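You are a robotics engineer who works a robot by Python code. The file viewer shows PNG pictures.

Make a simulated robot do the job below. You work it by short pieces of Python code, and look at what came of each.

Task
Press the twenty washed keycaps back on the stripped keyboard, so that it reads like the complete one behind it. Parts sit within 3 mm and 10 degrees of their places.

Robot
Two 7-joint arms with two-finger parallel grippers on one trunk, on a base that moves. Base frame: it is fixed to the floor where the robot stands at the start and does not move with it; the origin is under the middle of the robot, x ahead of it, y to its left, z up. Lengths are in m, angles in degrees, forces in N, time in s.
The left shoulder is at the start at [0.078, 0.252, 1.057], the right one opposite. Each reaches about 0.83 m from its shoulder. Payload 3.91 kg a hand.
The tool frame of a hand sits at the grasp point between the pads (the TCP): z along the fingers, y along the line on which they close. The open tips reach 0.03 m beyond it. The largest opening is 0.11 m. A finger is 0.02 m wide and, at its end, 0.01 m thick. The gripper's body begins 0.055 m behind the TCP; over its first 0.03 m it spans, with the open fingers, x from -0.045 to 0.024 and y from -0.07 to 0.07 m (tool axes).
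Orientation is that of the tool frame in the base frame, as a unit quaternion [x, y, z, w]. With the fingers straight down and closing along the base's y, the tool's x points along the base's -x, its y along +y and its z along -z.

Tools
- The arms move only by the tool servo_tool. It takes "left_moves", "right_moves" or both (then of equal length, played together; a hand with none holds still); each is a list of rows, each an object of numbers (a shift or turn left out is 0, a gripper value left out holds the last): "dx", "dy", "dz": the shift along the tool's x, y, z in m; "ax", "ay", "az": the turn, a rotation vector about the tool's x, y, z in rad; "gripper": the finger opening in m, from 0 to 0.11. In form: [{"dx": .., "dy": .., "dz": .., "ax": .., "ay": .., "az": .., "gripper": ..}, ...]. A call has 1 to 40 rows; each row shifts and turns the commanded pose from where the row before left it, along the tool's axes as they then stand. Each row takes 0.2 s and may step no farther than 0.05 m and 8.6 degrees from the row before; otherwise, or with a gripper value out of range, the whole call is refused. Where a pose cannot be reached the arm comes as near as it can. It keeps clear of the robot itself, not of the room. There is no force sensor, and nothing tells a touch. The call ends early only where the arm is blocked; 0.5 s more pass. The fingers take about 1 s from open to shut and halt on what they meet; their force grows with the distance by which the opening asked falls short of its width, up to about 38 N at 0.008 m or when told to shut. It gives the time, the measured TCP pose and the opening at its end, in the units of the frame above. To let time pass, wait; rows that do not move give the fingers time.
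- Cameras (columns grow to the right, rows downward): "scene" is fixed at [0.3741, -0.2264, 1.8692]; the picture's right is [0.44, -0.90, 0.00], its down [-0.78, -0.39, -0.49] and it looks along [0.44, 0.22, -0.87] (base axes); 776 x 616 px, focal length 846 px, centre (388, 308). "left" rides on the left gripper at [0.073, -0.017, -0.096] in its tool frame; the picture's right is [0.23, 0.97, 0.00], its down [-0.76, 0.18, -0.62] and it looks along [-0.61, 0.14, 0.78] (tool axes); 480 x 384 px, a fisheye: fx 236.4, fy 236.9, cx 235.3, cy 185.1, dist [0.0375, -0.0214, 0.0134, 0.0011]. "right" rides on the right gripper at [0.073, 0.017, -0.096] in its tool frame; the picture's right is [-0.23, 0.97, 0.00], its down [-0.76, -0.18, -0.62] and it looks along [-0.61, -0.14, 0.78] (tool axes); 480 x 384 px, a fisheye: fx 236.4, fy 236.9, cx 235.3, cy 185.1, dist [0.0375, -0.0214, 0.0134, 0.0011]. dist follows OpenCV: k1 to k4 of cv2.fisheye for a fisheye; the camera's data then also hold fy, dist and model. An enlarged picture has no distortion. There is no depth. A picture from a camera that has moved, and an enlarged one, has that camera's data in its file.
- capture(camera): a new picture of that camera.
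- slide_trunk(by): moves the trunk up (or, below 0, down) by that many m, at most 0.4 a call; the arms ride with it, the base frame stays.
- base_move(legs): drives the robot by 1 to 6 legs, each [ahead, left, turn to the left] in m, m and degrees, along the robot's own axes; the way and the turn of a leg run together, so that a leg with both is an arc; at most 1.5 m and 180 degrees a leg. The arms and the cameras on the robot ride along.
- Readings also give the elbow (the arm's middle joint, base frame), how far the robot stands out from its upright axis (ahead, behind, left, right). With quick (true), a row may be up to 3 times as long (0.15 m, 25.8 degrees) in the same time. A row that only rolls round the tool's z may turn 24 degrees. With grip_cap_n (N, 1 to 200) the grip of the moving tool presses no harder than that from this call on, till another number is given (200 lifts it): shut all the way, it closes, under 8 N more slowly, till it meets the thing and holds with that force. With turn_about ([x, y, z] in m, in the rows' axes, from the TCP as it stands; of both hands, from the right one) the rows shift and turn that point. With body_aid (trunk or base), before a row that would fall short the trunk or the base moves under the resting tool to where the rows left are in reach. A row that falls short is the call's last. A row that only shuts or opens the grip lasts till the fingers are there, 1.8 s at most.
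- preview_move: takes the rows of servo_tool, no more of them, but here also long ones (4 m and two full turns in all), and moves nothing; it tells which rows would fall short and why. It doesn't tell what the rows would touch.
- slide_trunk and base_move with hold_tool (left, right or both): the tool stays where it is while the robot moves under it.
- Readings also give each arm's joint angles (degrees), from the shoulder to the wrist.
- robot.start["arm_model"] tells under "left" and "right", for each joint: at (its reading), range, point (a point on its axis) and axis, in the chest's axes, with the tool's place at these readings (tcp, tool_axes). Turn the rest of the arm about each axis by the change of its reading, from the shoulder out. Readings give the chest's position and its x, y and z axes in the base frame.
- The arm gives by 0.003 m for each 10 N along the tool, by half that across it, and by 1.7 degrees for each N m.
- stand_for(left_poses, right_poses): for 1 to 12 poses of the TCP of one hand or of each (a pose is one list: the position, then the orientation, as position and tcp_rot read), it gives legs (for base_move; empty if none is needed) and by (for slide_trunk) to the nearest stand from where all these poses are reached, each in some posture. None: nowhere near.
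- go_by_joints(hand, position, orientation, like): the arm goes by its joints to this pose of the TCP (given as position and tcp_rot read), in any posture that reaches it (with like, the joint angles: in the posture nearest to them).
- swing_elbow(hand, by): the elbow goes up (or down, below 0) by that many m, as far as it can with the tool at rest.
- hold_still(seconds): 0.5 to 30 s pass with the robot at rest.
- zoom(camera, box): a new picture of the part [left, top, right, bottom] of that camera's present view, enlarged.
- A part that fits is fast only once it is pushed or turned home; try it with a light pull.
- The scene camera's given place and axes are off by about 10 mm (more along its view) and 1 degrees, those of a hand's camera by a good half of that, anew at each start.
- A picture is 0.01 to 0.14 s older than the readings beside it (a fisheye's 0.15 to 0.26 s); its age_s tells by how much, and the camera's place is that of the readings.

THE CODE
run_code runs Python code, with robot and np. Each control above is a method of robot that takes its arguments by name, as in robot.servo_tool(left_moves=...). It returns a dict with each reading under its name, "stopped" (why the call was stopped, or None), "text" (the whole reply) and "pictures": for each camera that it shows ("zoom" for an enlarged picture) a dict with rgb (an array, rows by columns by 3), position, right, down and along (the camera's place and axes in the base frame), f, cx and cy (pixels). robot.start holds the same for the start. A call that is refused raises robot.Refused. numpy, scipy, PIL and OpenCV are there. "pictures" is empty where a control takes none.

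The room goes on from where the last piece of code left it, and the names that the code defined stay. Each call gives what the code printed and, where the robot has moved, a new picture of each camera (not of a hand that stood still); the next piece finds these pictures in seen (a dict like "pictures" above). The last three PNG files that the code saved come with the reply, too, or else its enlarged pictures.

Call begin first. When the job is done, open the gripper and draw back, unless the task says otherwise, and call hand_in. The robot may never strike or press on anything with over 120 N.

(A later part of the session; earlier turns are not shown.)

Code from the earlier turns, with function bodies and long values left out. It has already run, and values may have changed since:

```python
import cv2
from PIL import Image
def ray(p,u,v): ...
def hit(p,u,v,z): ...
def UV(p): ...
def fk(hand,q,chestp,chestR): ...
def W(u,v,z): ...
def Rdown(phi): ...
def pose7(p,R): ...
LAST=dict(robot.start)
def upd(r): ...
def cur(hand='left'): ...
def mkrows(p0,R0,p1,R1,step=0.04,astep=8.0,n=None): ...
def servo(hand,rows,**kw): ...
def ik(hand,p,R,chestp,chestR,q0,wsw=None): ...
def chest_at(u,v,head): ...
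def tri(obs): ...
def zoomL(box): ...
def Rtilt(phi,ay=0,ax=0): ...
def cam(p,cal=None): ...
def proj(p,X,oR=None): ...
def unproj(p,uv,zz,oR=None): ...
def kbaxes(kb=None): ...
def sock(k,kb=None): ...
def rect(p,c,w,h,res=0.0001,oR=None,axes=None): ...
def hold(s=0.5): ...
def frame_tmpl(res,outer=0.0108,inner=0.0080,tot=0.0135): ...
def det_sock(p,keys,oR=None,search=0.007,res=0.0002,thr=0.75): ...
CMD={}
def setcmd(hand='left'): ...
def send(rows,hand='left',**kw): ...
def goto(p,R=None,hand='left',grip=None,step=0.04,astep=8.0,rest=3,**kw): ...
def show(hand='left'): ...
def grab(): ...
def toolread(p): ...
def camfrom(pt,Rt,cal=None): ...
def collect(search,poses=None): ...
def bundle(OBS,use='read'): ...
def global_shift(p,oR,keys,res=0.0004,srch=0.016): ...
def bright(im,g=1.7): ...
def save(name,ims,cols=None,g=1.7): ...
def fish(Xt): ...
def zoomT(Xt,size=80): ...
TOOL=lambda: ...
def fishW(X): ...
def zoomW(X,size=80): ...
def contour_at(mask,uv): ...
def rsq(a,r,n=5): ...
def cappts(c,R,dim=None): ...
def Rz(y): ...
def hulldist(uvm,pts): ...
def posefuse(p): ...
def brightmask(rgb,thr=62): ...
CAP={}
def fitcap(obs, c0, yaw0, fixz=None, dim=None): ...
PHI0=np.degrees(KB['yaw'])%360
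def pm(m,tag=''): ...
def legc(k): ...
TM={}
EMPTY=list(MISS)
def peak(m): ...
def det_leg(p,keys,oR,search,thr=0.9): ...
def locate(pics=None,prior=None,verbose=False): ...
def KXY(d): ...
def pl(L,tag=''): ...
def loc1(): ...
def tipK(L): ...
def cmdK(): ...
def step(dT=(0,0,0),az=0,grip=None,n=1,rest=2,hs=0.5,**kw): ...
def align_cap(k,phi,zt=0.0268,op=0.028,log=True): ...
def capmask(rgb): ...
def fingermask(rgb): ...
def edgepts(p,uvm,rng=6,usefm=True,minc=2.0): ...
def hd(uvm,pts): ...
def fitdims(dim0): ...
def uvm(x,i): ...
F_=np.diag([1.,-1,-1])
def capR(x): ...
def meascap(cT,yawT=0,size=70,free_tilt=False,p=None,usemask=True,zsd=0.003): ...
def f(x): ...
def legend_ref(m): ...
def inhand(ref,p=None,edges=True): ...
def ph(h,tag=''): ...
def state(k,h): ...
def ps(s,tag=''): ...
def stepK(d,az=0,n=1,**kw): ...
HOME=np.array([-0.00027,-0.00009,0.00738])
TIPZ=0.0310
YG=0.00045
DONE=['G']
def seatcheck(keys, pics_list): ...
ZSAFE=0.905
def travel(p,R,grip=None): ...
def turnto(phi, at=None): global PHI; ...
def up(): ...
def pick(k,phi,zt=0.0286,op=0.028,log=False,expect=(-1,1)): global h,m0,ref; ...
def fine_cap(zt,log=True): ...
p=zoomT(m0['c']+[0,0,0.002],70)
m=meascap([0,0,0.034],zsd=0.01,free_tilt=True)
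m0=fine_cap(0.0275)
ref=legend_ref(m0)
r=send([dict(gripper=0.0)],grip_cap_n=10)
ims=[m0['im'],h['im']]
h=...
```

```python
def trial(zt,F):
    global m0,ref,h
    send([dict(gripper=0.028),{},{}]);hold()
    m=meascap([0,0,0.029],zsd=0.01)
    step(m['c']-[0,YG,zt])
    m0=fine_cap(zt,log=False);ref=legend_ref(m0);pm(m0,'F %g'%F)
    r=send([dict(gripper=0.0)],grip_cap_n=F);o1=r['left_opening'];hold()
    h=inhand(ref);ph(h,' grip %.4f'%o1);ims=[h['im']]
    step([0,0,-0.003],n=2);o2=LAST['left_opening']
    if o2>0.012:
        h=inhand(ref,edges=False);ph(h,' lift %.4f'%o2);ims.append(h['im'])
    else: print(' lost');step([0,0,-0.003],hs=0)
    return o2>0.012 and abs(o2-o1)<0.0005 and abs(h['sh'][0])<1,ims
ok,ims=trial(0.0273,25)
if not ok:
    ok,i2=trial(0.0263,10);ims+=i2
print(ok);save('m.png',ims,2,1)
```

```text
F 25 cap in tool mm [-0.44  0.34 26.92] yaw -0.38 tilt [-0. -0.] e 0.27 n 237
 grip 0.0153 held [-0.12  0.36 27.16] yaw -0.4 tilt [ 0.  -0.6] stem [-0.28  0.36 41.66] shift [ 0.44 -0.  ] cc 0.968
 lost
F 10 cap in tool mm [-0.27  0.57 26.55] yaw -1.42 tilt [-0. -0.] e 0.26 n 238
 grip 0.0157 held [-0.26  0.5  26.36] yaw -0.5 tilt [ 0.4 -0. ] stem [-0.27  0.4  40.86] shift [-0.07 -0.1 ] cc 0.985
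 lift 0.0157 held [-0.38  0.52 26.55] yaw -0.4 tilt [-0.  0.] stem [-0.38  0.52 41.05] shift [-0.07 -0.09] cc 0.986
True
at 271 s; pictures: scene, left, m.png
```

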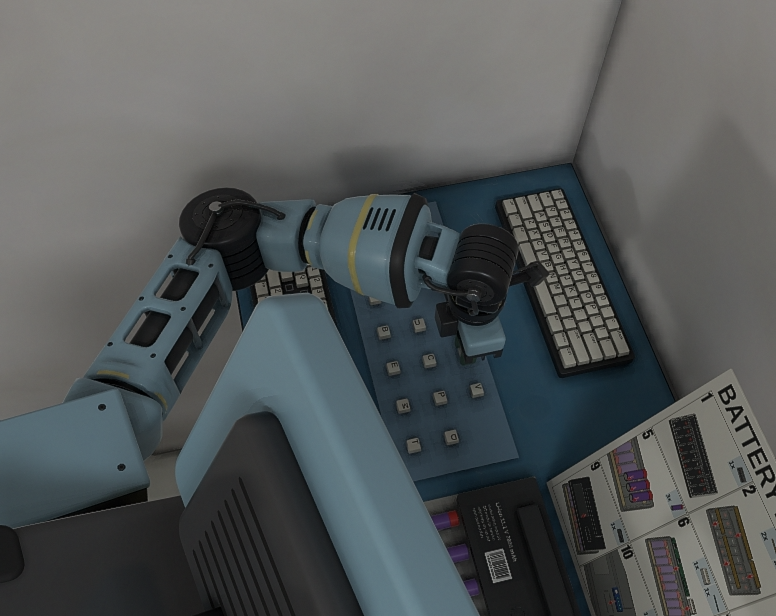

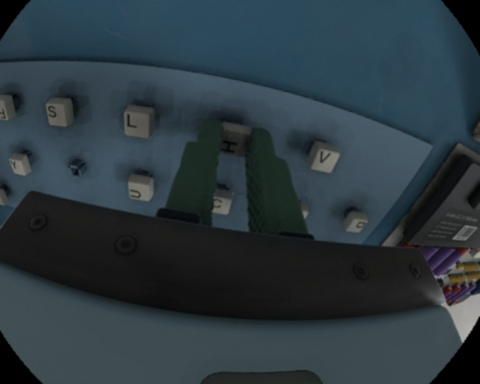

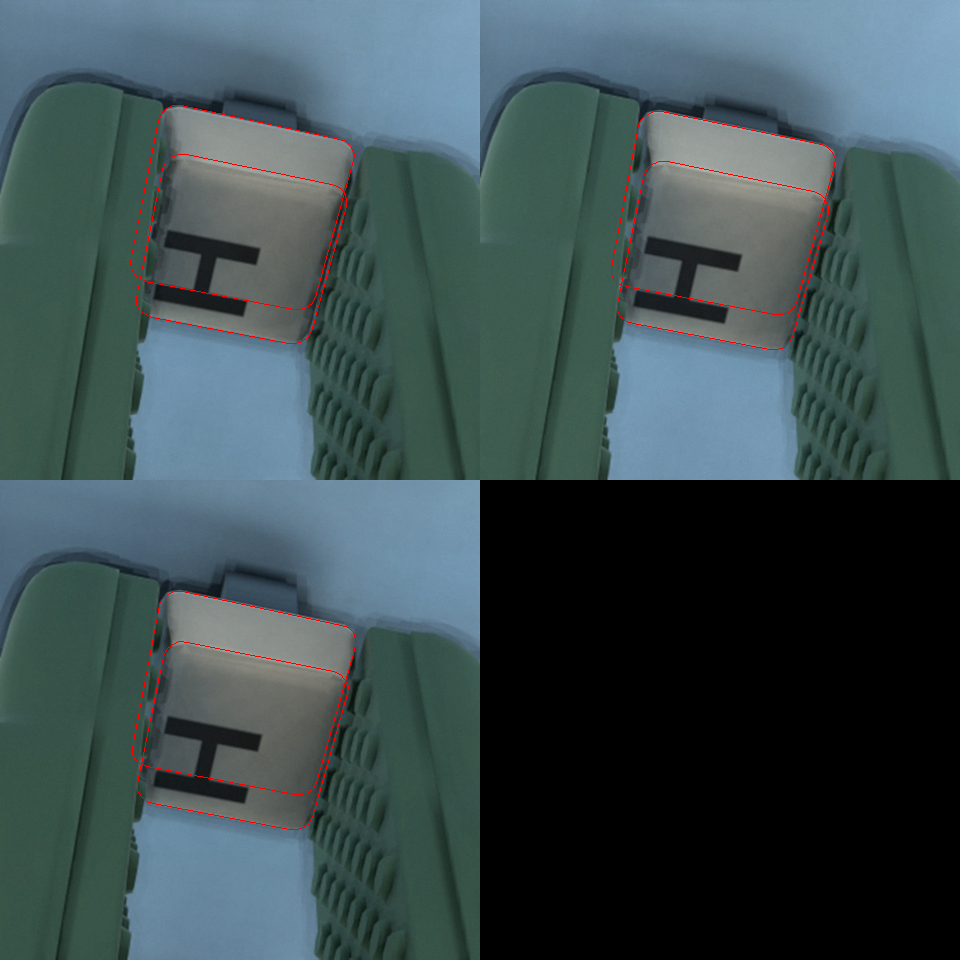

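```python
res=[]
for zt,F in [(0.0283,4),(0.0275,4),(0.0283,2)]:
    step([0,0,0.003],n=2,hs=0) if LAST['left_opening']>0.012 else None
    ok,ims=trial(zt,F);res.append((zt,F,ok));print(ok)
    if not ok and LAST['left_opening']>0.012: pass
    if ok: break
print(res);save('m.png',ims,2,1)
```

```text
F 4 cap in tool mm [ 0.58  0.45 28.62] yaw -0.25 tilt [-0. -0.] e 0.25 n 236
 grip 0.0158 held [ 0.59  0.44 28.61] yaw -0.3 tilt [ 0.2 -0.2] stem [ 0.55  0.39 43.11] shift [ 0.   -0.01] cc 0.988
 lost
False
F 4 cap in tool mm [-0.47  0.93 27.55] yaw -1.11 tilt [-0. -0.] e 0.26 n 233
 grip 0.0159 held [-0.34  0.44 27.57] yaw -0.3 tilt [ 0.3 -0.3] stem [-0.41  0.36 42.07] shift [ 0.17 -0.53] cc 0.987
 lost
False
F 2 cap in tool mm [ 0.62  0.18 28.56] yaw -0.56 tilt [-0. -0.] e 0.27 n 240
 grip 0.0153 held [ 0.56  0.39 28.71] yaw -0.2 tilt [-0.  -0.6] stem [ 0.4   0.4  43.21] shift [0.02 0.18] cc 0.976
 lift 0.0147 held [ 1.92  0.15 28.56] yaw -0.4 tilt [-0.  0.] stem [ 1.92  0.15 43.06] shift [ 1.31 -0.03] cc 0.939
False
[(0.0283, 4, False), (0.0275, 4, False), (0.0283, 2, False)]
at 303 s; pictures: scene, m.png
```

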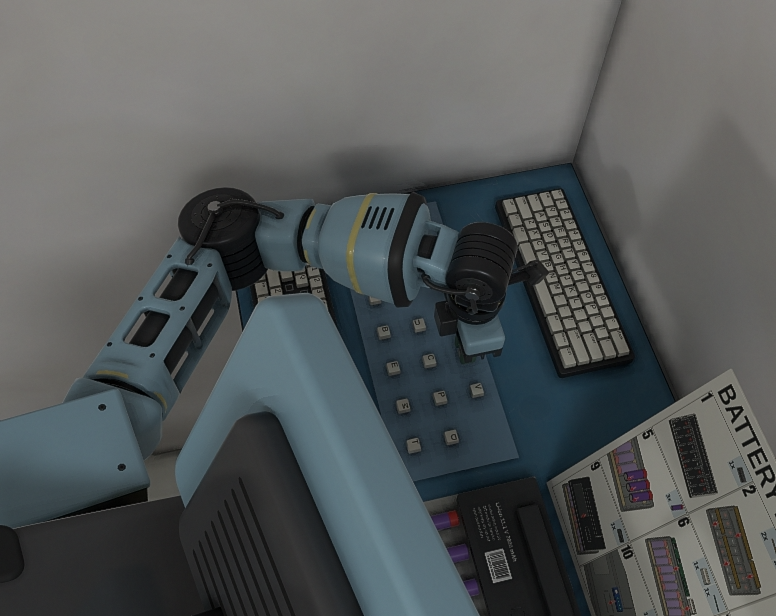

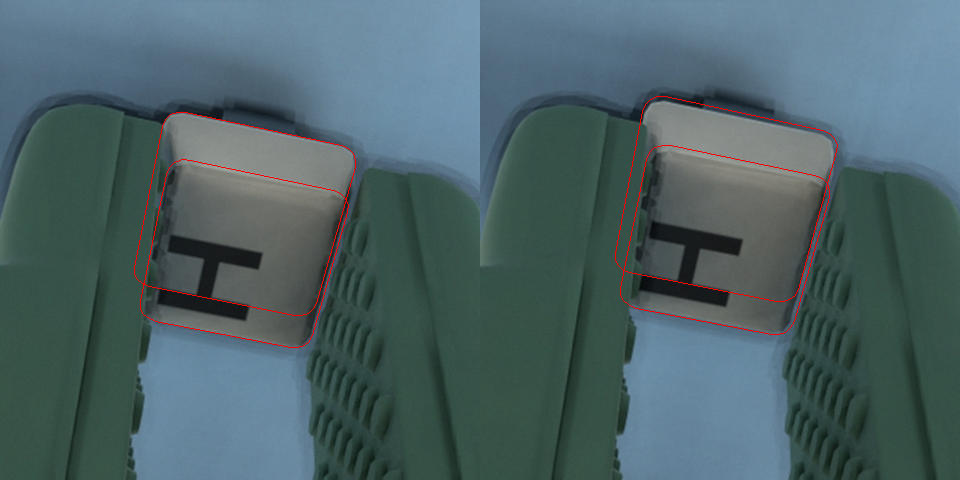

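```python
ZT=0.0261
ok,ims=trial(ZT,8);print(ok);assert ok
step([0,0,-0.010],n=3)
h=inhand(ref);ph(h,'lifted')
def state(k,h,full=False):
    pics=[zoomL([140,0,330,190])]
    if full: pics+=[zoomL([60,0,240,180]),zoomL([240,0,420,180])]
    L=locate(pics)
    if L['n']<7 and not full: return state(k,h,True)
    st_=KXY(L['p']+L['R']@h['stem']-sock(k))-[HOME[0],HOME[1],0];top=KXY(L['p']+L['R']@h['c']-sock(k));tip=KXY(L['p']+L['R']@[0,YG,TIPZ]-sock(k))
    ex,ey=kbaxes();xa=L['R']@h['R'][:,0];yaw=np.arctan2(xa@ey,xa@ex)
    pc,Rc_=CMD['left'];lag=KXY(L['p']-pc)
    return dict(L=L,stem=st_,top=top,tip=tip,yaw=yaw,lag=lag)
def servo_to(k,h,tipz,tol=0.00035,ztol=(-0.0005,0.0006),log=True,maxit=16,key='stem'):
    # average the command offset, retry until the lattice lands well
    for it in range(maxit):
        s=state(k,h);e=np.r_[s[key][:2],s['tip'][2]-tipz]
        if log: ps(s,' it%d'%it)
        assert np.abs(e[:2]).max()<0.004,'far off'
        if np.abs(e[:2]).max()<tol+it*0.00001 and ztol[0]<e[2]<ztol[1]: return s
        stepK(-e*(0.55 if it<2 else 0.4))
    raise RuntimeError('no alignment')
def bring(k,phi=None):
    global h
    up();turnto(PHI0 if phi is None else phi,[*sock(k)[:2],ZSAFE])
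    goto(sock(k)+[0,0,0.048],step=0.012);hold()
    h=inhand(ref);s=state(k,h,True);ps(s,k+' over');ph(h)
    assert h['e']>0.85 and np.abs(h['sh']).max()<1.2 and np.abs(s['stem'][:2]).max()<0.004
    yaw=(s['yaw']+np.pi/4)%(np.pi/2)-np.pi/4
    stepK(np.r_[-s['stem'][:2],0.0105-s['tip'][2]],az=yaw-np.radians(0.25),n=2)
    return s
bring('H')
s=servo_to('H',h,0.0092)
h=inhand(ref);ph(h)
save('m.png',[h['im'],bright(s['L']['pics'][0]['rgb'])],2,1)
```

```text
F 8 cap in tool mm [ 0.29  0.44 25.71] yaw -0.38 tilt [-0. -0.] e 0.26 n 243
 grip 0.0156 held [ 0.3   0.41 25.7 ] yaw -0.4 tilt [ 0.3 -0.3] stem [ 0.24  0.34 40.2 ] shift [-0.01 -0.02] cc 0.985
 lift 0.0157 held [ 0.29  0.41 25.71] yaw -0.4 tilt [-0. -0.] stem [ 0.29  0.41 40.21] shift [-0.01 -0.03] cc 0.986
True
lifted held [ 0.31  0.41 25.69] yaw -0.3 tilt [ 0.4 -0.4] stem [ 0.21  0.3  40.19] shift [-0.01 -0.02] cc 0.99
H over stem [-1.42  0.15  8.46] top z 22.96 tip z 17.63 yaw 0.4 lag [-1.78  0.64  0.63] n 18 e 0.05
 held [ 0.29  0.39 25.67] yaw -0.3 tilt [ 0.1 -0.2] stem [ 0.25  0.37 40.17] shift [-0.02 -0.04] cc 0.933
 it0 stem [ 0.32 -0.47  0.81] top z 15.31 tip z 9.98 yaw 0.4 lag [-1.49  0.13  0.11] n 13 e 0.05
 it1 stem [ 0.55  0.49 -0.19] top z 14.31 tip z 8.98 yaw 0.4 lag [-1.08  0.84 -0.46] n 13 e 0.05
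 it2 stem [ 0.32 -0.51 -0.2 ] top z 14.3 tip z 8.97 yaw 0.4 lag [-1.01  0.12 -0.59] n 13 e 0.04
 it3 stem [ 0.32 -0.48 -0.18] top z 14.32 tip z 8.99 yaw 0.4 lag [-0.88 -0.06 -0.66] n 13 e 0.05
 it4 stem [ 0.33 -0.49 -0.19] top z 14.31 tip z 8.99 yaw 0.4 lag [-0.75 -0.26 -0.75] n 13 e 0.04
 it5 stem [ 0.33 -0.48  0.83] top z 15.33 tip z 10.0 yaw 0.4 lag [-0.62 -0.45  0.18] n 13 e 0.05
 it6 stem [-0.63 -0.26 -0.2 ] top z 14.3 tip z 8.98 yaw 0.4 lag [-1.45 -0.43 -0.52] n 13 e 0.04
 it7 stem [ 0.35 -0.51 -0.2 ] top z 14.3 tip z 8.97 yaw 0.4 lag [-0.72 -0.77 -0.62] n 13 e 0.04
 it8 stem [ 0.61  0.47 -0.21] top z 14.29 tip z 8.96 yaw 0.4 lag [-0.31 -0.   -0.72] n 13 e 0.06
 it9 stem [-0.38  0.7   0.81] top z 15.31 tip z 9.99 yaw 0.4 lag [-1.06  0.41  0.21] n 13 e 0.03
 it10 stem [-0.36  0.7   0.79] top z 15.29 tip z 9.96 yaw 0.4 lag [-1.19  0.7   0.5 ] n 13 e 0.04
 it11 stem [ 0.65  0.45 -0.23] top z 14.27 tip z 8.94 yaw 0.4 lag [-0.32  0.73 -0.22] n 13 e 0.05
 it12 stem [ 0.41 -0.53 -0.23] top z 14.27 tip z 8.95 yaw 0.4 lag [-0.3  -0.06 -0.32] n 13 e 0.05
 it13 stem [ 0.42 -0.51 -0.2 ] top z 14.3 tip z 8.97 yaw 0.4 lag [-0.13 -0.26 -0.4 ] n 13 e 0.04
 it14 stem [-0.56 -0.28  0.81] top z 15.31 tip z 9.98 yaw 0.4 lag [-0.94 -0.24  0.52] n 13 e 0.04
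 it15 stem [-0.3   0.67 -0.21] top z 14.28 tip z 8.96 yaw 0.4 lag [-0.91  0.6  -0.19] n 13 e 0.05
Traceback (most recent call last):
  File "code46", line 34, in <module>
    s=servo_to('H',h,0.0092)
  File "code46", line 23, in servo_to
    raise RuntimeError('no alignment')
RuntimeError: no alignment
at 339 s; pictures: scene, left, 800_zoom.png, 803_zoom.png, 806_zoom.png
```

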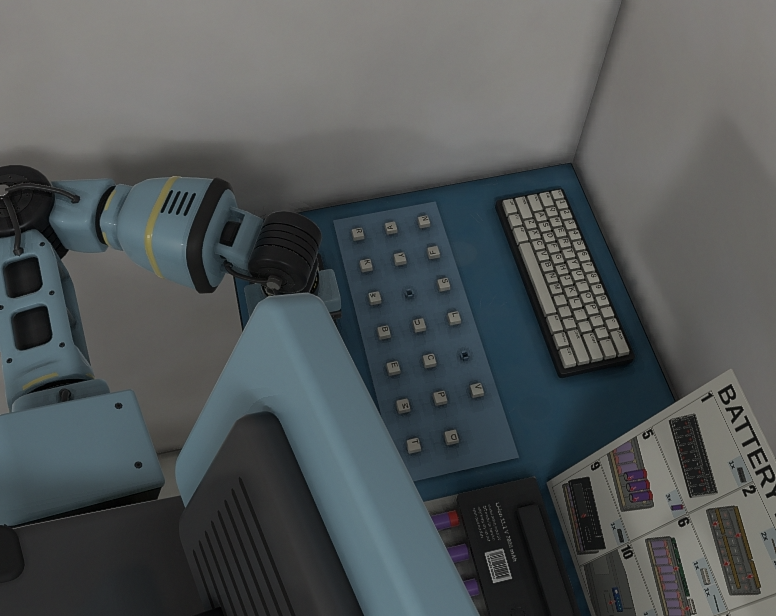

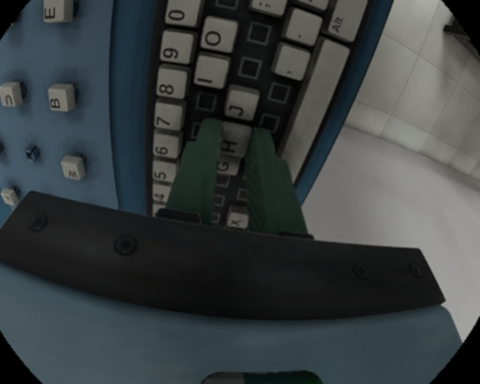

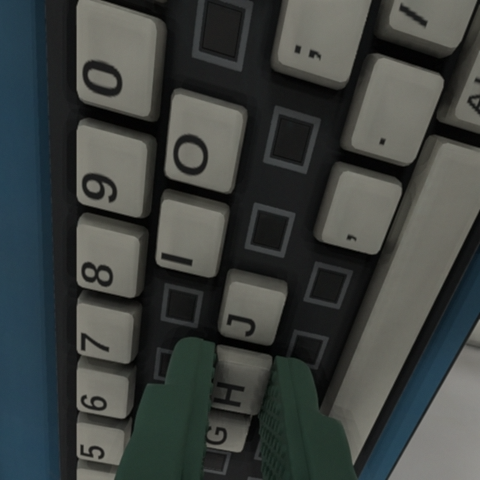

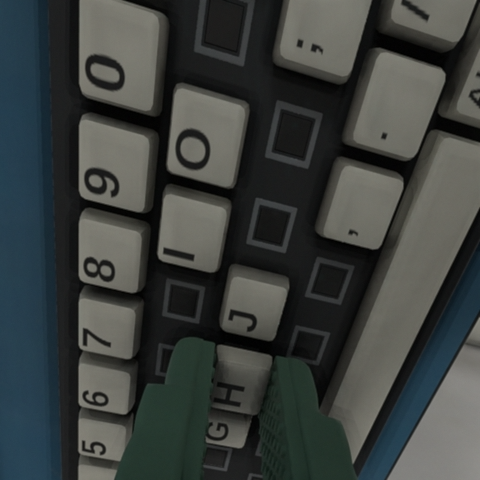

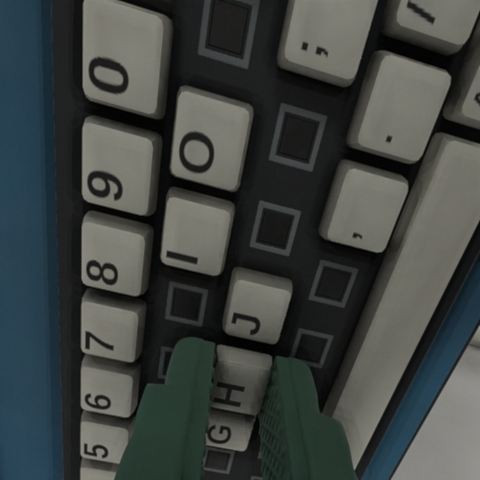

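```python
s=state('H',h);ps(s)
r=send([dict(gripper=0.0175),{},{}]);hold();print(LAST['left_opening'])
def legend_ray(ref,p,oR,c0,axes,srch=0.006):
    g=rect(p,c0,ref['w']+2*srch,ref['h']+2*srch,0.0001,oR,axes)[0].astype(np.float32).mean(2)
    r_=peak(cv2.matchTemplate(g,ref['T'],cv2.TM_CCOEFF_NORMED))
    if r_ is None: return None,0
    return c0+axes[0]*r_[0]*1e-4-axes[1]*r_[1]*1e-4,r_[2]
def rest_height(k,ref,L,p,zguess=0.0095):
    # where the legend's ray passes the socket's axis
    oR=camfrom(L['p'],L['R']);ex,ey=kbaxes();base=sock(k)+ex*ref['off'][0]+ey*ref['off'][1]
    X,cc=legend_ray(ref,p,oR,base+[0,0,zguess],(ex,ey))
    if X is None: return None,None,0
    d=X-oR[0];t=((base-oR[0])@ex)/(d@ex);Q=KXY(oR[0]+t*d-base)
    return Q[2],Q[1],cc
p=zoomT([0,0,0.032],70);L=locate([zoomL([140,0,330,190])])
print(rest_height('H',ref,L,p),KXY(L['p']+L['R']@[0,YG,TIPZ]-sock('H')))
save('m.png',[p['rgb'],L['pics'][0]['rgb']],2)
```

```text
stem [-0.53 -0.32 -0.25] top z 14.25 tip z 8.93 yaw 0.4 lag [-1.25 -0.12 -0.31] n 13 e 0.05
0.0176
(np.float64(0.006838630399568335), np.float64(-0.00015166419155812787), np.float32(0.9444179)) [-0.001  -0.0004  0.009 ]
at 340 s; pictures: scene, m.png
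```

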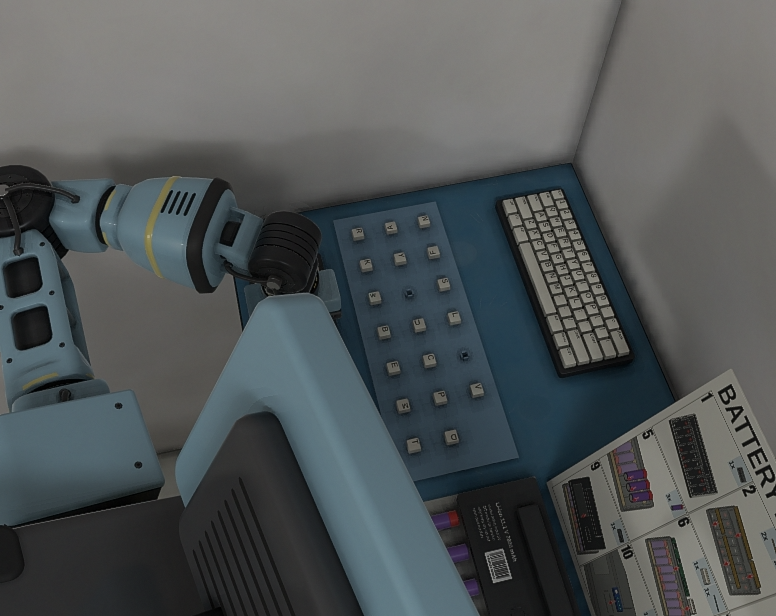

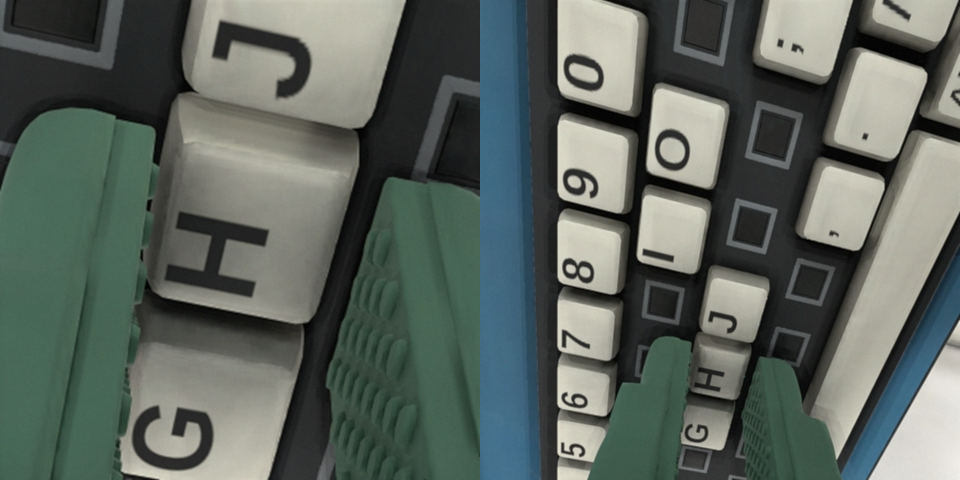

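```python
EMPTY.remove('H')
def twoview(k,extra=''):
    Ls=[]
    for dx in (-0.008,0.052):
        goto(sock(k)+[0,0,0.06]-kbaxes()[0]*dx,Rdown(PHI0),grip=0.04,step=0.02);hold();L=locate();Ls.append(L)
        print('  ray',np.round(np.array(rest_height(k,ref,L,L['pics'][0],0.0083)[:2])*1000,2) if dx<0 else '',end='')
    return seatcheck(k+extra,Ls)
stepK([0,0,0.012],hs=0)
print(twoview('H','G'))
hz=dict(c=np.array([0,YG,TIPZ]),stem=np.array([0,YG,TIPZ]),R=F_)
def press(k,depth=0.003,log=True,bias=None):
    send([dict(gripper=0.0)],grip_cap_n=10)
    s=state(k,hz)
    if np.abs(s['tip'][:2]).max()>0.0008 or abs(s['tip'][2]-0.0125)>0.002:
        stepK(np.r_[-s['tip'][:2],0.0125-s['tip'][2]]);s=state(k,hz)
    if log: ps(s,' above')
    assert np.abs(s['tip'][:2]).max()<0.0016
    z0=s['tip'][2];l0=s['lag'][2]
    stepK(np.r_[-s['tip'][:2]*0.5,0.0083-depth-z0],n=3)
    s=state(k,hz);print(k,'pressed: tip',np.round(s['tip']*1000,2),'give mm',round((s['lag'][2]-l0)*1000,2))
    return s
goto(sock('H')+[0,0,0.0125+TIPZ+0.006],Rdown(PHI0),step=0.02);goto(sock('H')+[0,0,0.0125+TIPZ]);hold()
s=press('H')
stepK([0,0,0.015],n=2,hs=0)
print(twoview('H','G'))
```

```text
ray [ 6.67 -0.14]  ray {'H': (np.float64(8.03), 2, 0.005), 'G': (np.float64(8.37), 2, 0.004)}
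 above stem [ 0.13 -0.51 12.53] top z 12.53 tip z 12.53 yaw 0.1 lag [-1.15 -0.41 -0.94] n 18 e 0.06
H pressed: tip [-0.09  0.16  8.85] give mm 3.55
  ray [7.48 0.01]  ray {'H': (np.float64(8.25), 2, 0.005), 'G': (np.float64(8.37), 2, 0.004)}
at 357 s; pictures: scene, left, 846_zoom.png, 847_zoom.png, 848_zoom.png
```

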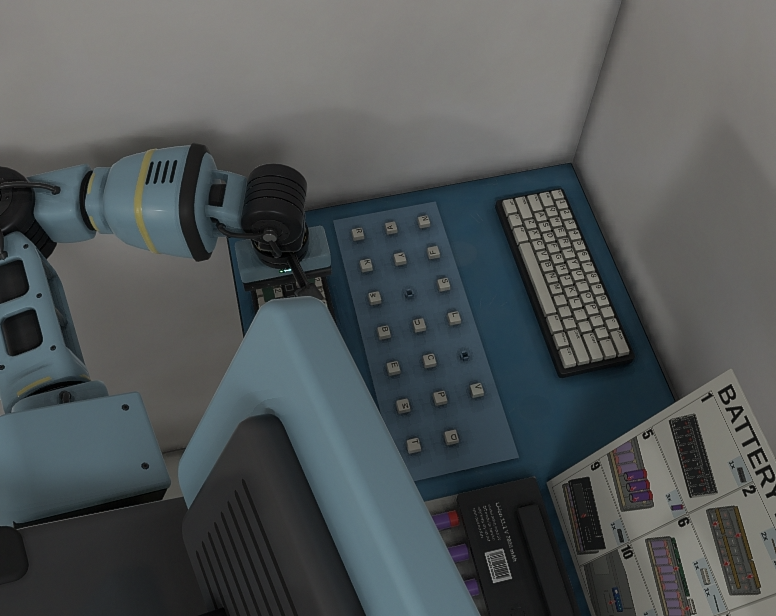

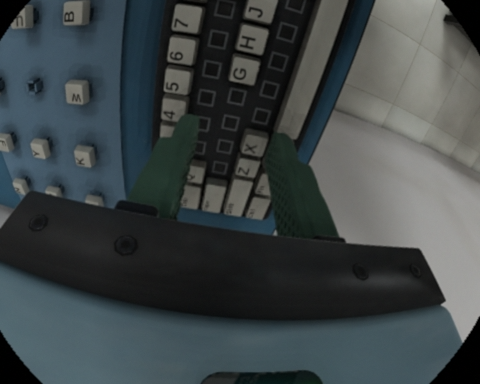

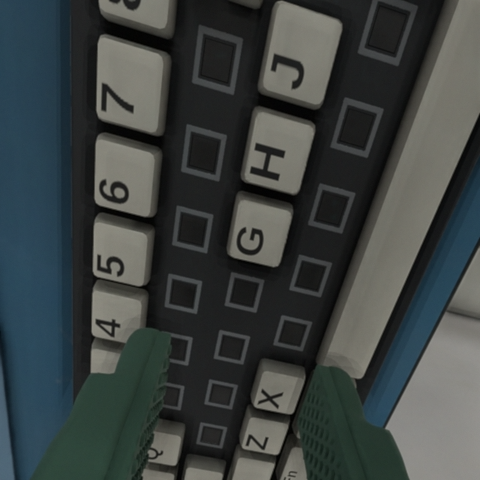

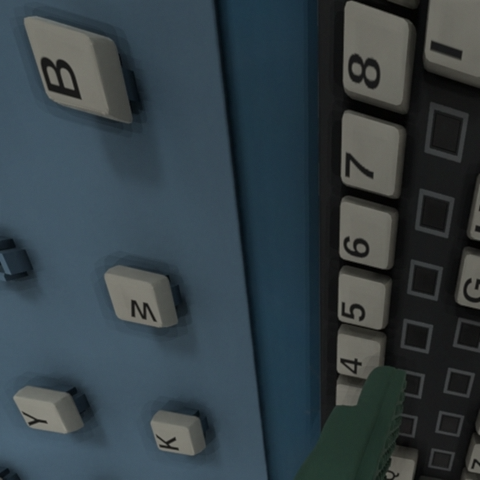

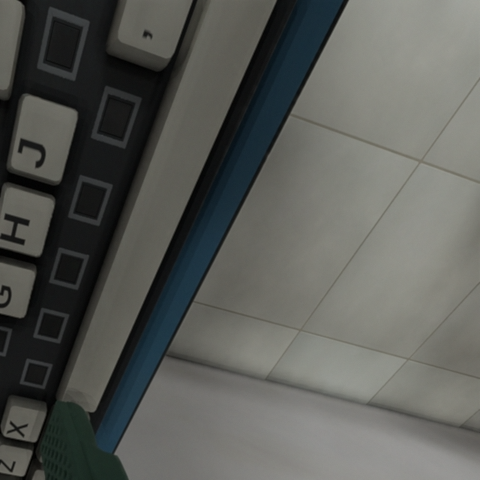

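```python
goto(sock('H')+[0,0,0.05],Rdown(PHI0),grip=0.021);goto(sock('H')+[0,0,0.0125+TIPZ],step=0.01);hold()
s=state('H',hz);stepK(np.r_[-s['tip'][:2],0.0100-s['tip'][2]]);s=state('H',hz);ps(s)
assert np.abs(s['tip'][:2]).max()<0.0009
stepK(np.r_[-s['tip'][:2]*0.5,0.0025-s['tip'][2]],n=3);s=state('H',hz);ps(s)
r=send([dict(gripper=0.0)],grip_cap_n=10);hold();print(r['left_opening']);s=state('H',hz);ps(s,'gripped')
for i in range(2):
    stepK([0,0,0.001]);s=state('H',hz);ps(s,'pull');print(LAST['left_opening'])
p=zoomT([0,0,0.028],70)
stepK([0,0,-0.002],hs=0);send([dict(gripper=0.021),{},{}]);stepK([0,0,0.02],n=2)
print(twoview('H','G'))
save('m.png',[p['rgb']])
```

```text
stem [ 0.26 -0.64  9.56] top z 9.56 tip z 9.56 yaw -0.0 lag [-1.47 -0.94  0.35] n 13 e 0.05
 stem [0.44 0.14 2.37] top z 2.37 tip z 2.37 yaw -0.0 lag [-1.3  -0.53  0.22] n 12 e 0.05
0.0156
gripped stem [0.4  0.01 2.45] top z 2.45 tip z 2.45 yaw -0.1 lag [-1.33 -0.66  0.3 ] n 13 e 0.05
pull stem [0.41 0.05 2.46] top z 2.46 tip z 2.46 yaw -0.1 lag [-1.32 -0.52 -0.69] n 13 e 0.05
0.0156
pull stem [0.41 0.05 2.45] top z 2.45 tip z 2.45 yaw -0.1 lag [-1.32 -0.52 -1.7 ] n 13 e 0.04
0.0156
  ray [7.48 0.01]  ray {'H': (np.float64(8.24), 2, 0.005), 'G': (np.float64(8.36), 2, 0.005)}
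at 373 s; pictures: scene, m.png
```

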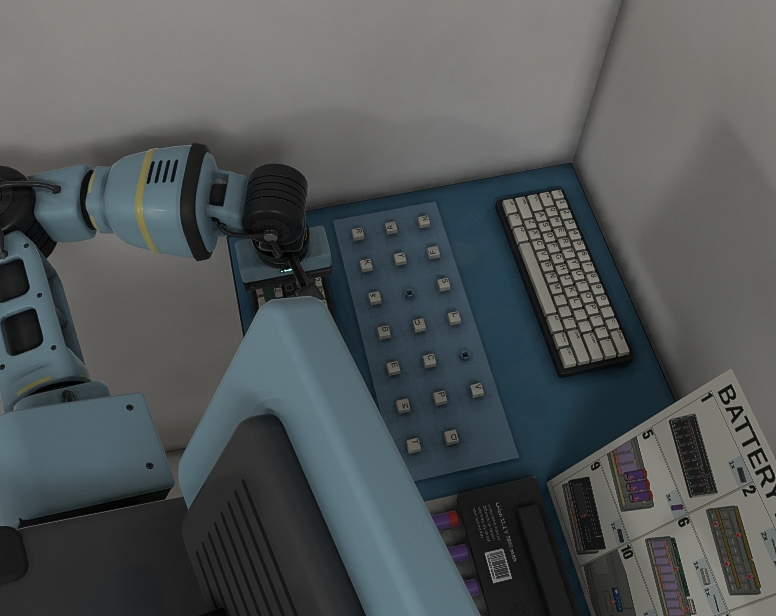

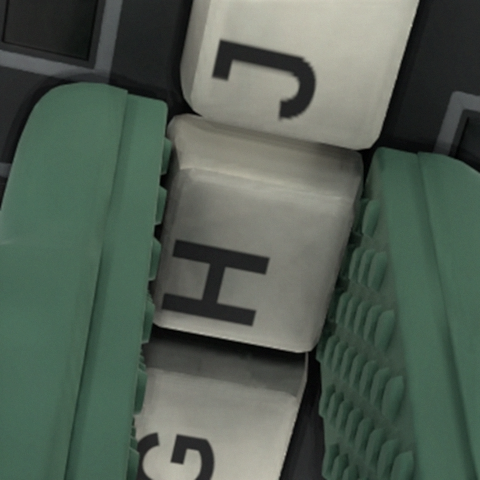

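```python
DONE.append('H')
def addtm(k,L):
    oR=camfrom(L['p'],L['R']);im,_=rect(L['pics'][0],legc(k),0.011,0.011,0.0001,oR)
    if fingermask(im).mean()<0.005 and im.min()>0:
        g=im.astype(np.float32).mean(2);TM[k]=(g/np.percentile(g,80)).astype(np.float32)
L=locate();addtm('G',L);addtm('H',L)
up();send([dict(gripper=0.028)])
for phi in (141.9,231.9,321.9):
    turnto(phi,W(0.62,0.63,0.93));hold()
    x,y,hd_=LAST['robot x, y, heading'];fw=np.array([np.cos(np.radians(hd_)),np.sin(np.radians(hd_)),0])
    print(phi,LAST['stands out'],'tcp ahead',round((cur()[0]-[x,y,0])@fw,3),'extent',round(LAST['stands out'][0]-(cur()[0]-[x,y,0])@fw,3))
turnto(PHI0,W(0.76,0.33,0.93));hold();show()
pw=zoomL([150,40,400,290]);Image.fromarray(bright(pw['rgb'])).resize((960,960)).save('wall.png')
```

```text
141.9 [0.596, 0.313, 0.572, 0.477] tcp ahead 0.543 extent 0.053
231.9 [0.6, 0.313, 0.572, 0.477] tcp ahead 0.544 extent 0.056
321.9 [0.645, 0.313, 0.572, 0.476] tcp ahead 0.544 extent 0.101
t 388.0 UVz [0.7605 0.3297 0.9305] err mm [ 0.5 -0.3  0.5] rot [-0.2 -0.2 -0. ] phi 220.5 open 0.0278 q [116.8, 112.3, -73.1, 127.3, -81.5, 97.8, -85.6] elb [0.75 0.02 1.07]
at 388 s; pictures: scene, left, wall.png
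```

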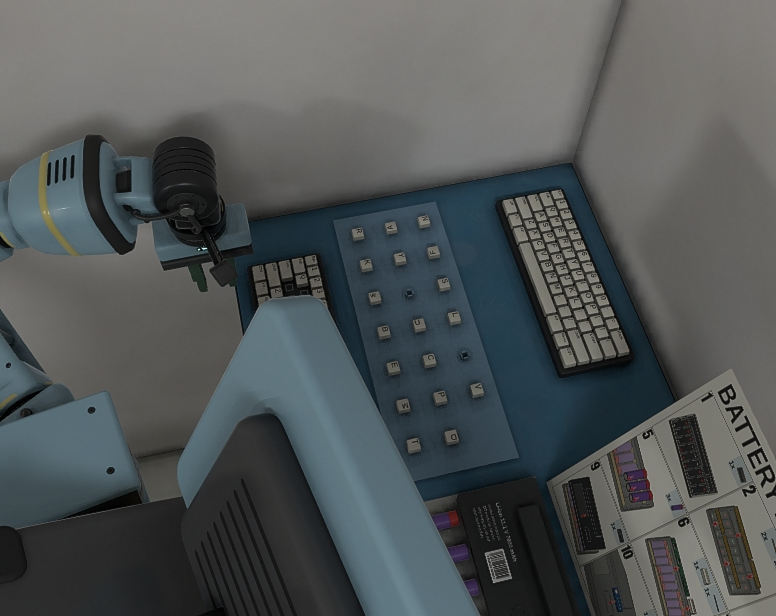

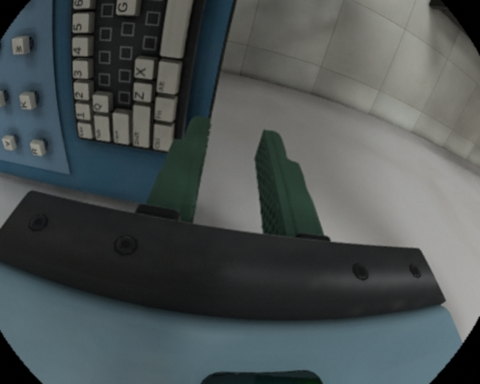

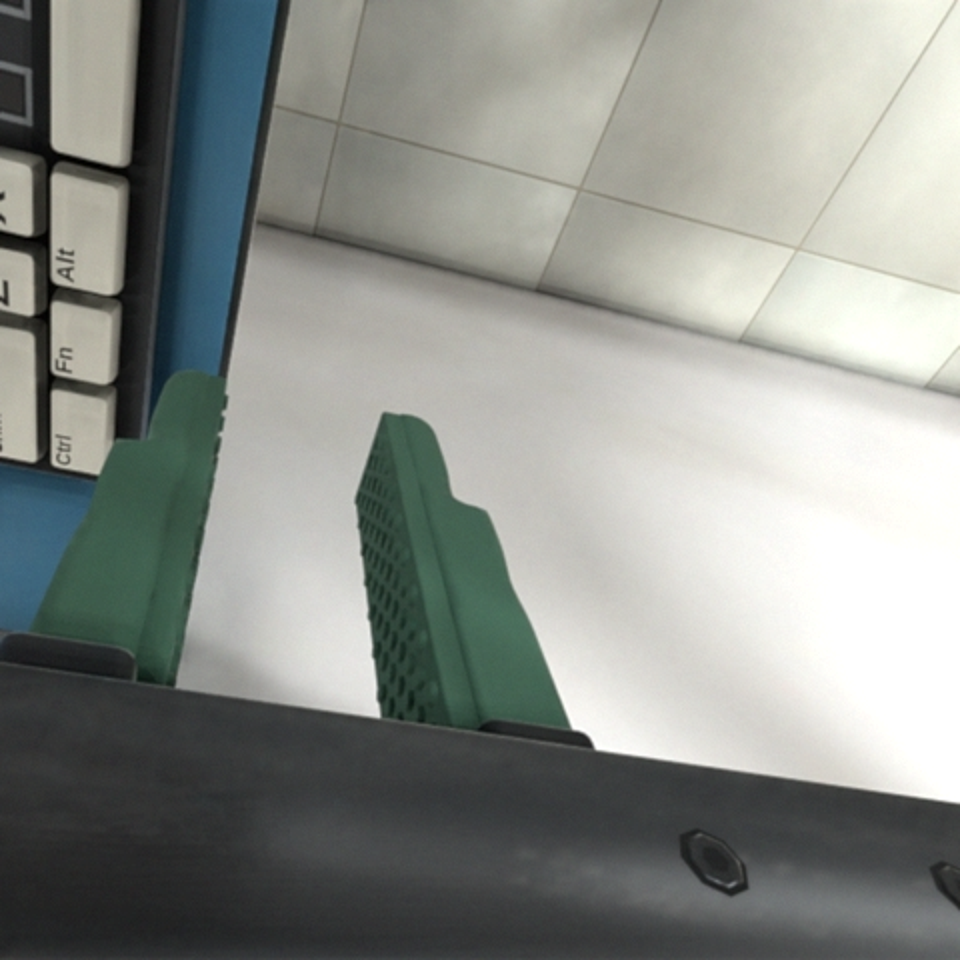

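```python
L=locate();oR=camfrom(L['p'],L['R'])
for uv in [(315,235),(538,290),(740,341),(925,385)]: print('wall',UV(unproj(pw,np.array(uv)/2,0.0,oR)))
ZT=0.02615
def pick(k,phi,op=0.028,log=False,expect=(-1,1)):
    global ref,h,m0
    up();send([dict(gripper=op)]);turnto(phi,[*CAP[k][:2],ZSAFE])
    goto(CAP[k]+[0,0,0.041],step=0.0125);hold()
    m=meascap([0,0,0.040],zsd=0.01)
    if log: pm(m,'hover')
    assert m['e']<1.2 and np.linalg.norm(m['c']-[0,0,0.04])<0.007,('bad cap fit',m['c'],m['e'])
    r_=legend_ref(m);assert tuple(np.sign(r_['off'][:2]))==expect,('legend corner',r_['off'])
    tg=np.array([0,YG,ZT])
    step(m['c']-tg,az=m['yaw']+np.radians(0.3),n=2)
    for it in range(16):
        m=meascap(tg);d=m['c']-tg
        if log: pm(m,'at')
        assert m['e']<1.3 and np.linalg.norm(d)<0.004,('bad cap fit',m['c'],m['e'])
        if abs(d[0])<0.0008 and abs(d[1])<0.0004+it*0.00005 and -0.00045-min(it,6)*0.00005<d[2]<0.0003: break
        step(d*0.5)
    else: raise RuntimeError('no alignment')
    m0=m;ref=legend_ref(m)
    r=send([dict(gripper=0.0),{}],grip_cap_n=8);o1=r['left_opening']
    step([0,0,-0.003],n=2);o2=LAST['left_opening']
    assert o2>0.0148 and abs(o2-o1)<0.0005,('slipped in holder',o1,o2)
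    h=inhand(ref,edges=False)
    assert h['e']>0.9 and np.abs(h['sh']).max()<0.9,('slipped in holder',h['sh'],h['e'])
    step([0,0,-0.009],n=3)
    h=inhand(ref);ph(h,k+' picked (tries %d, open %.4f)'%(it+1,LAST['left_opening']))
    assert 0.0148<LAST['left_opening']<0.018 and h['e']>0.9 and np.abs(h['sh']).max()<0.9,'grip check'
def tiltK(e,lever=0.0405):
    # shift the stem's end by -e (kb xy) by a small tilt about the TCP
    ex,ey=kbaxes();d=CMD['left'][1].T@(-(e[0]*ex+e[1]*ey))
    send([dict(ax=float(-d[1]/lever),ay=float(d[0]/lever)),{},{}]);hold()
def servo_drop(k,h,log=True,zlo=0.00895,zhi=0.01):
    tilts=0;zt=(zlo+zhi)/2
    for it in range(20):
        s=state(k,h);e=np.r_[s['stem'][:2],s['tip'][2]-zt]
        if log: ps(s,' it%d'%it)
        assert np.abs(e[:2]).max()<0.004,'far off'
        exy=np.abs(e[:2]).max();zok=zlo<s['tip'][2]<zhi
        if exy<0.00033+it*0.00002 and zok: return s
        if zok and exy<0.00062 and tilts<1: tiltK(e*0.8);tilts+=1
        else: stepK(-e*0.45)
    raise RuntimeError('no alignment')
def bring(k,phi=None):
    global h
    up();turnto(PHI0 if phi is None else phi,[*sock(k)[:2],ZSAFE])
    goto(sock(k)+[0,0,0.048],step=0.012);hold()
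    h=inhand(ref);s=state(k,h,True);ps(s,k+' over');ph(h)
    assert h['e']>0.85 and np.abs(h['sh']).max()<1.2 and np.abs(s['stem'][:2]).max()<0.004
    yaw=(s['yaw']+np.pi/4)%(np.pi/2)-np.pi/4
    stepK(np.r_[-s['stem'][:2],0.0104-s['tip'][2]],az=yaw-np.radians(0.25),n=2)
    return s
pick('T',PHI0,log=True);bring('T');s=servo_drop('T',h)
h2=inhand(ref);ph(h2)
save('m.png',[h2['im'],bright(s['L']['pics'][0]['rgb'])],2,1)
```

```text
wall [0.9141 0.2682 0.    ]
wall [ 0.9076 -0.0599  0.    ]
wall [ 0.9027 -0.3866  0.    ]
wall [ 0.8941 -0.7102  0.    ]
hover cap in tool mm [ 0.67  0.66 41.33] yaw 0.13 tilt [ 0. -0.] e 0.25 n 235
at cap in tool mm [ 0.52  0.68 26.36] yaw -0.42 tilt [-0. -0.] e 0.3 n 257
T picked (tries 1, open 0.0156) held [ 0.56  0.41 26.28] yaw -0.4 tilt [ 0.1 -0.1] stem [ 0.54  0.39 40.78] shift [-0.   -0.26] cc 0.994
T over stem [-0.96 -1.32  6.33] top z 20.83 tip z 16.1 yaw 0.4 lag [-1.72 -1.09 -0.9 ] n 16 e 0.07
 held [ 0.6   0.4  26.26] yaw -0.4 tilt [ 0.1 -0.3] stem [ 0.53  0.38 40.76] shift [ 0.02 -0.27] cc 0.97
 it0 stem [0.54 0.39 0.94] top z 15.44 tip z 10.71 yaw 0.4 lag [-1.15 -0.7  -0.6 ] n 13 e 0.06
 it1 stem [0.47 0.37 1.  ] top z 15.5 tip z 10.77 yaw 0.4 lag [-0.97 -0.55  0.02] n 13 e 0.07
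 it2 stem [ 0.23 -0.64 -0.03] top z 14.47 tip z 9.73 yaw 0.4 lag [-1.   -1.39 -0.43] n 13 e 0.07
 it3 stem [ 0.23 -0.62 -0.02] top z 14.48 tip z 9.75 yaw 0.4 lag [-0.89 -1.66 -0.3 ] n 13 e 0.07
 it4 stem [-0.46  0.57 -0.06] top z 14.44 tip z 9.71 yaw 0.4 lag [-1.5  -0.74 -0.22] n 13 e 0.07
 it5 stem [-0.36  0.48 -0.07] top z 14.43 tip z 9.7 yaw 0.4 lag [-1.65 -0.4  -0.24] n 13 e 0.07
 it6 stem [ 0.02 -0.1  -0.36] top z 14.14 tip z 9.41 yaw 0.4 lag [-1.44 -0.78 -0.43] n 13 e 0.07
 held [ 0.61  0.41 26.23] yaw -0.2 tilt [ 0.  -0.1] stem [ 0.58  0.41 40.73] shift [ 0.03 -0.27] cc 0.974
at 411 s; pictures: scene, left, m.png
```

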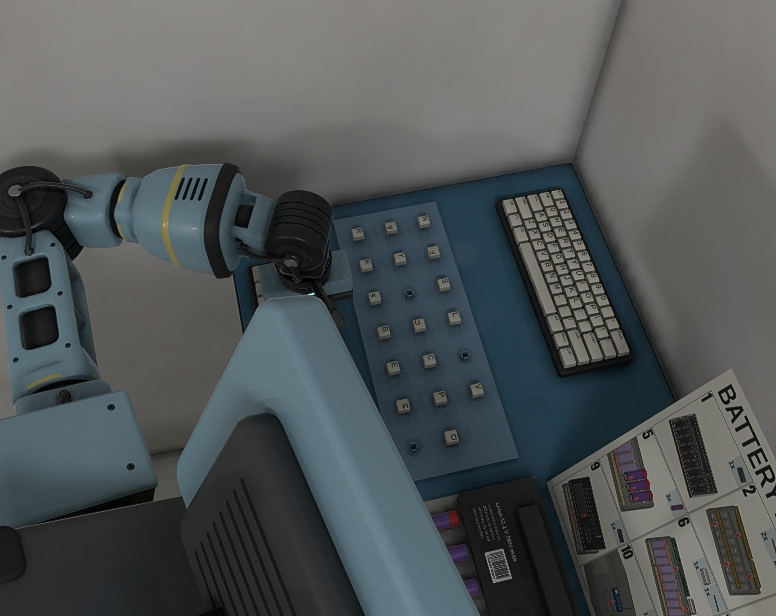

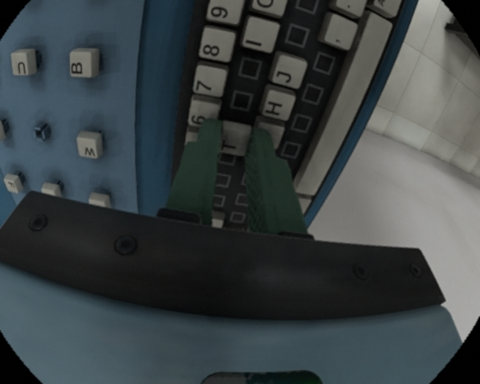

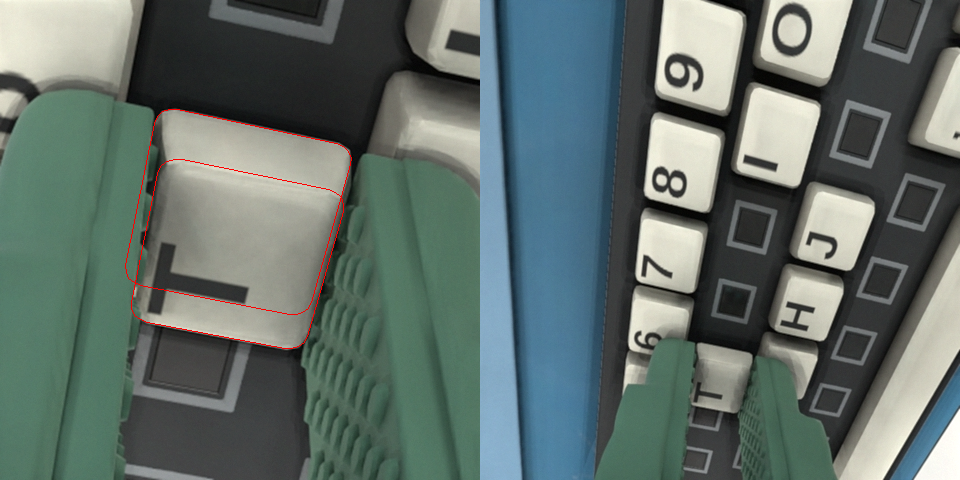

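```python
REFS={};SEAT={}
def look_key(k,turn=0):
    p=zoomT([0,0,TIPZ+0.004],70);L=locate([zoomL([140,0,330,190])])
    if L['n']<7: L=locate()
    z_,y_,cc=rest_height(k,ref,L,p,0.008)
    return z_,y_,cc,p,L
def drop(k):
    global pdrop
    r=send([dict(gripper=0.0178),{},{}]);hold()
    z_,y_,cc,pdrop,L=look_key(k)
    print(k,'dropped: ray z',None if z_ is None else (round(z_*1000,2),round(y_*1000,2)),'cc',round(float(cc),2))
    assert z_ is not None and cc>0.8 and 0.005<z_<0.0098 and abs(y_)<0.0009,'not dropped in'
    if k in EMPTY: EMPTY.remove(k)
def press(k,depth=0.003):
    global pafter
    stepK([0,0,0.004],hs=0,rest=1);send([dict(gripper=0.0)],grip_cap_n=10);hold()
    s=state(k,hz)
    for it in range(3):
        if np.abs(s['tip'][:2]).max()<0.0009 and s['tip'][2]>0.0105: break
        stepK(np.r_[-s['tip'][:2]*0.7,0.0125-s['tip'][2]]);s=state(k,hz)
    assert np.abs(s['tip'][:2]).max()<0.0014
    z0=s['tip'][2];l0=s['lag'][2]
    stepK(np.r_[-s['tip'][:2]*0.5,0.00885-depth-z0],n=3)
    s=state(k,hz);give=s['lag'][2]-l0
    stepK([0,0,0.010],n=2,hs=0,rest=0);send([dict(gripper=0.028),{},{}]);hold()
    z_,y_,cc,pafter,L=look_key(k)
    print(k,'pressed: tip',np.round(s['tip']*1000,2),'give',round(give*1000,2),'| after: ray z',round(z_*1000,2),'y',round(y_*1000,2),'cc',round(float(cc),2))
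    SEAT[k]=(z_,y_);REFS[k]=ref
    assert s['tip'][2]<0.0093 and abs(z_-0.00748)<0.0005 and abs(y_)<0.00025,'not seated'
    addtm(k,L)
    if k not in DONE: DONE.append(k)
drop('T');press('T')
save('m.png',[pdrop['rgb'],pafter['rgb']],2)
```

```text
T dropped: ray z (np.float64(7.49), np.float64(-0.22)) cc 0.98
T pressed: tip [0.3  0.58 8.99] give 3.14 | after: ray z 7.54 y -0.05 cc 0.99
at 420 s; pictures: scene, left, m.png
```

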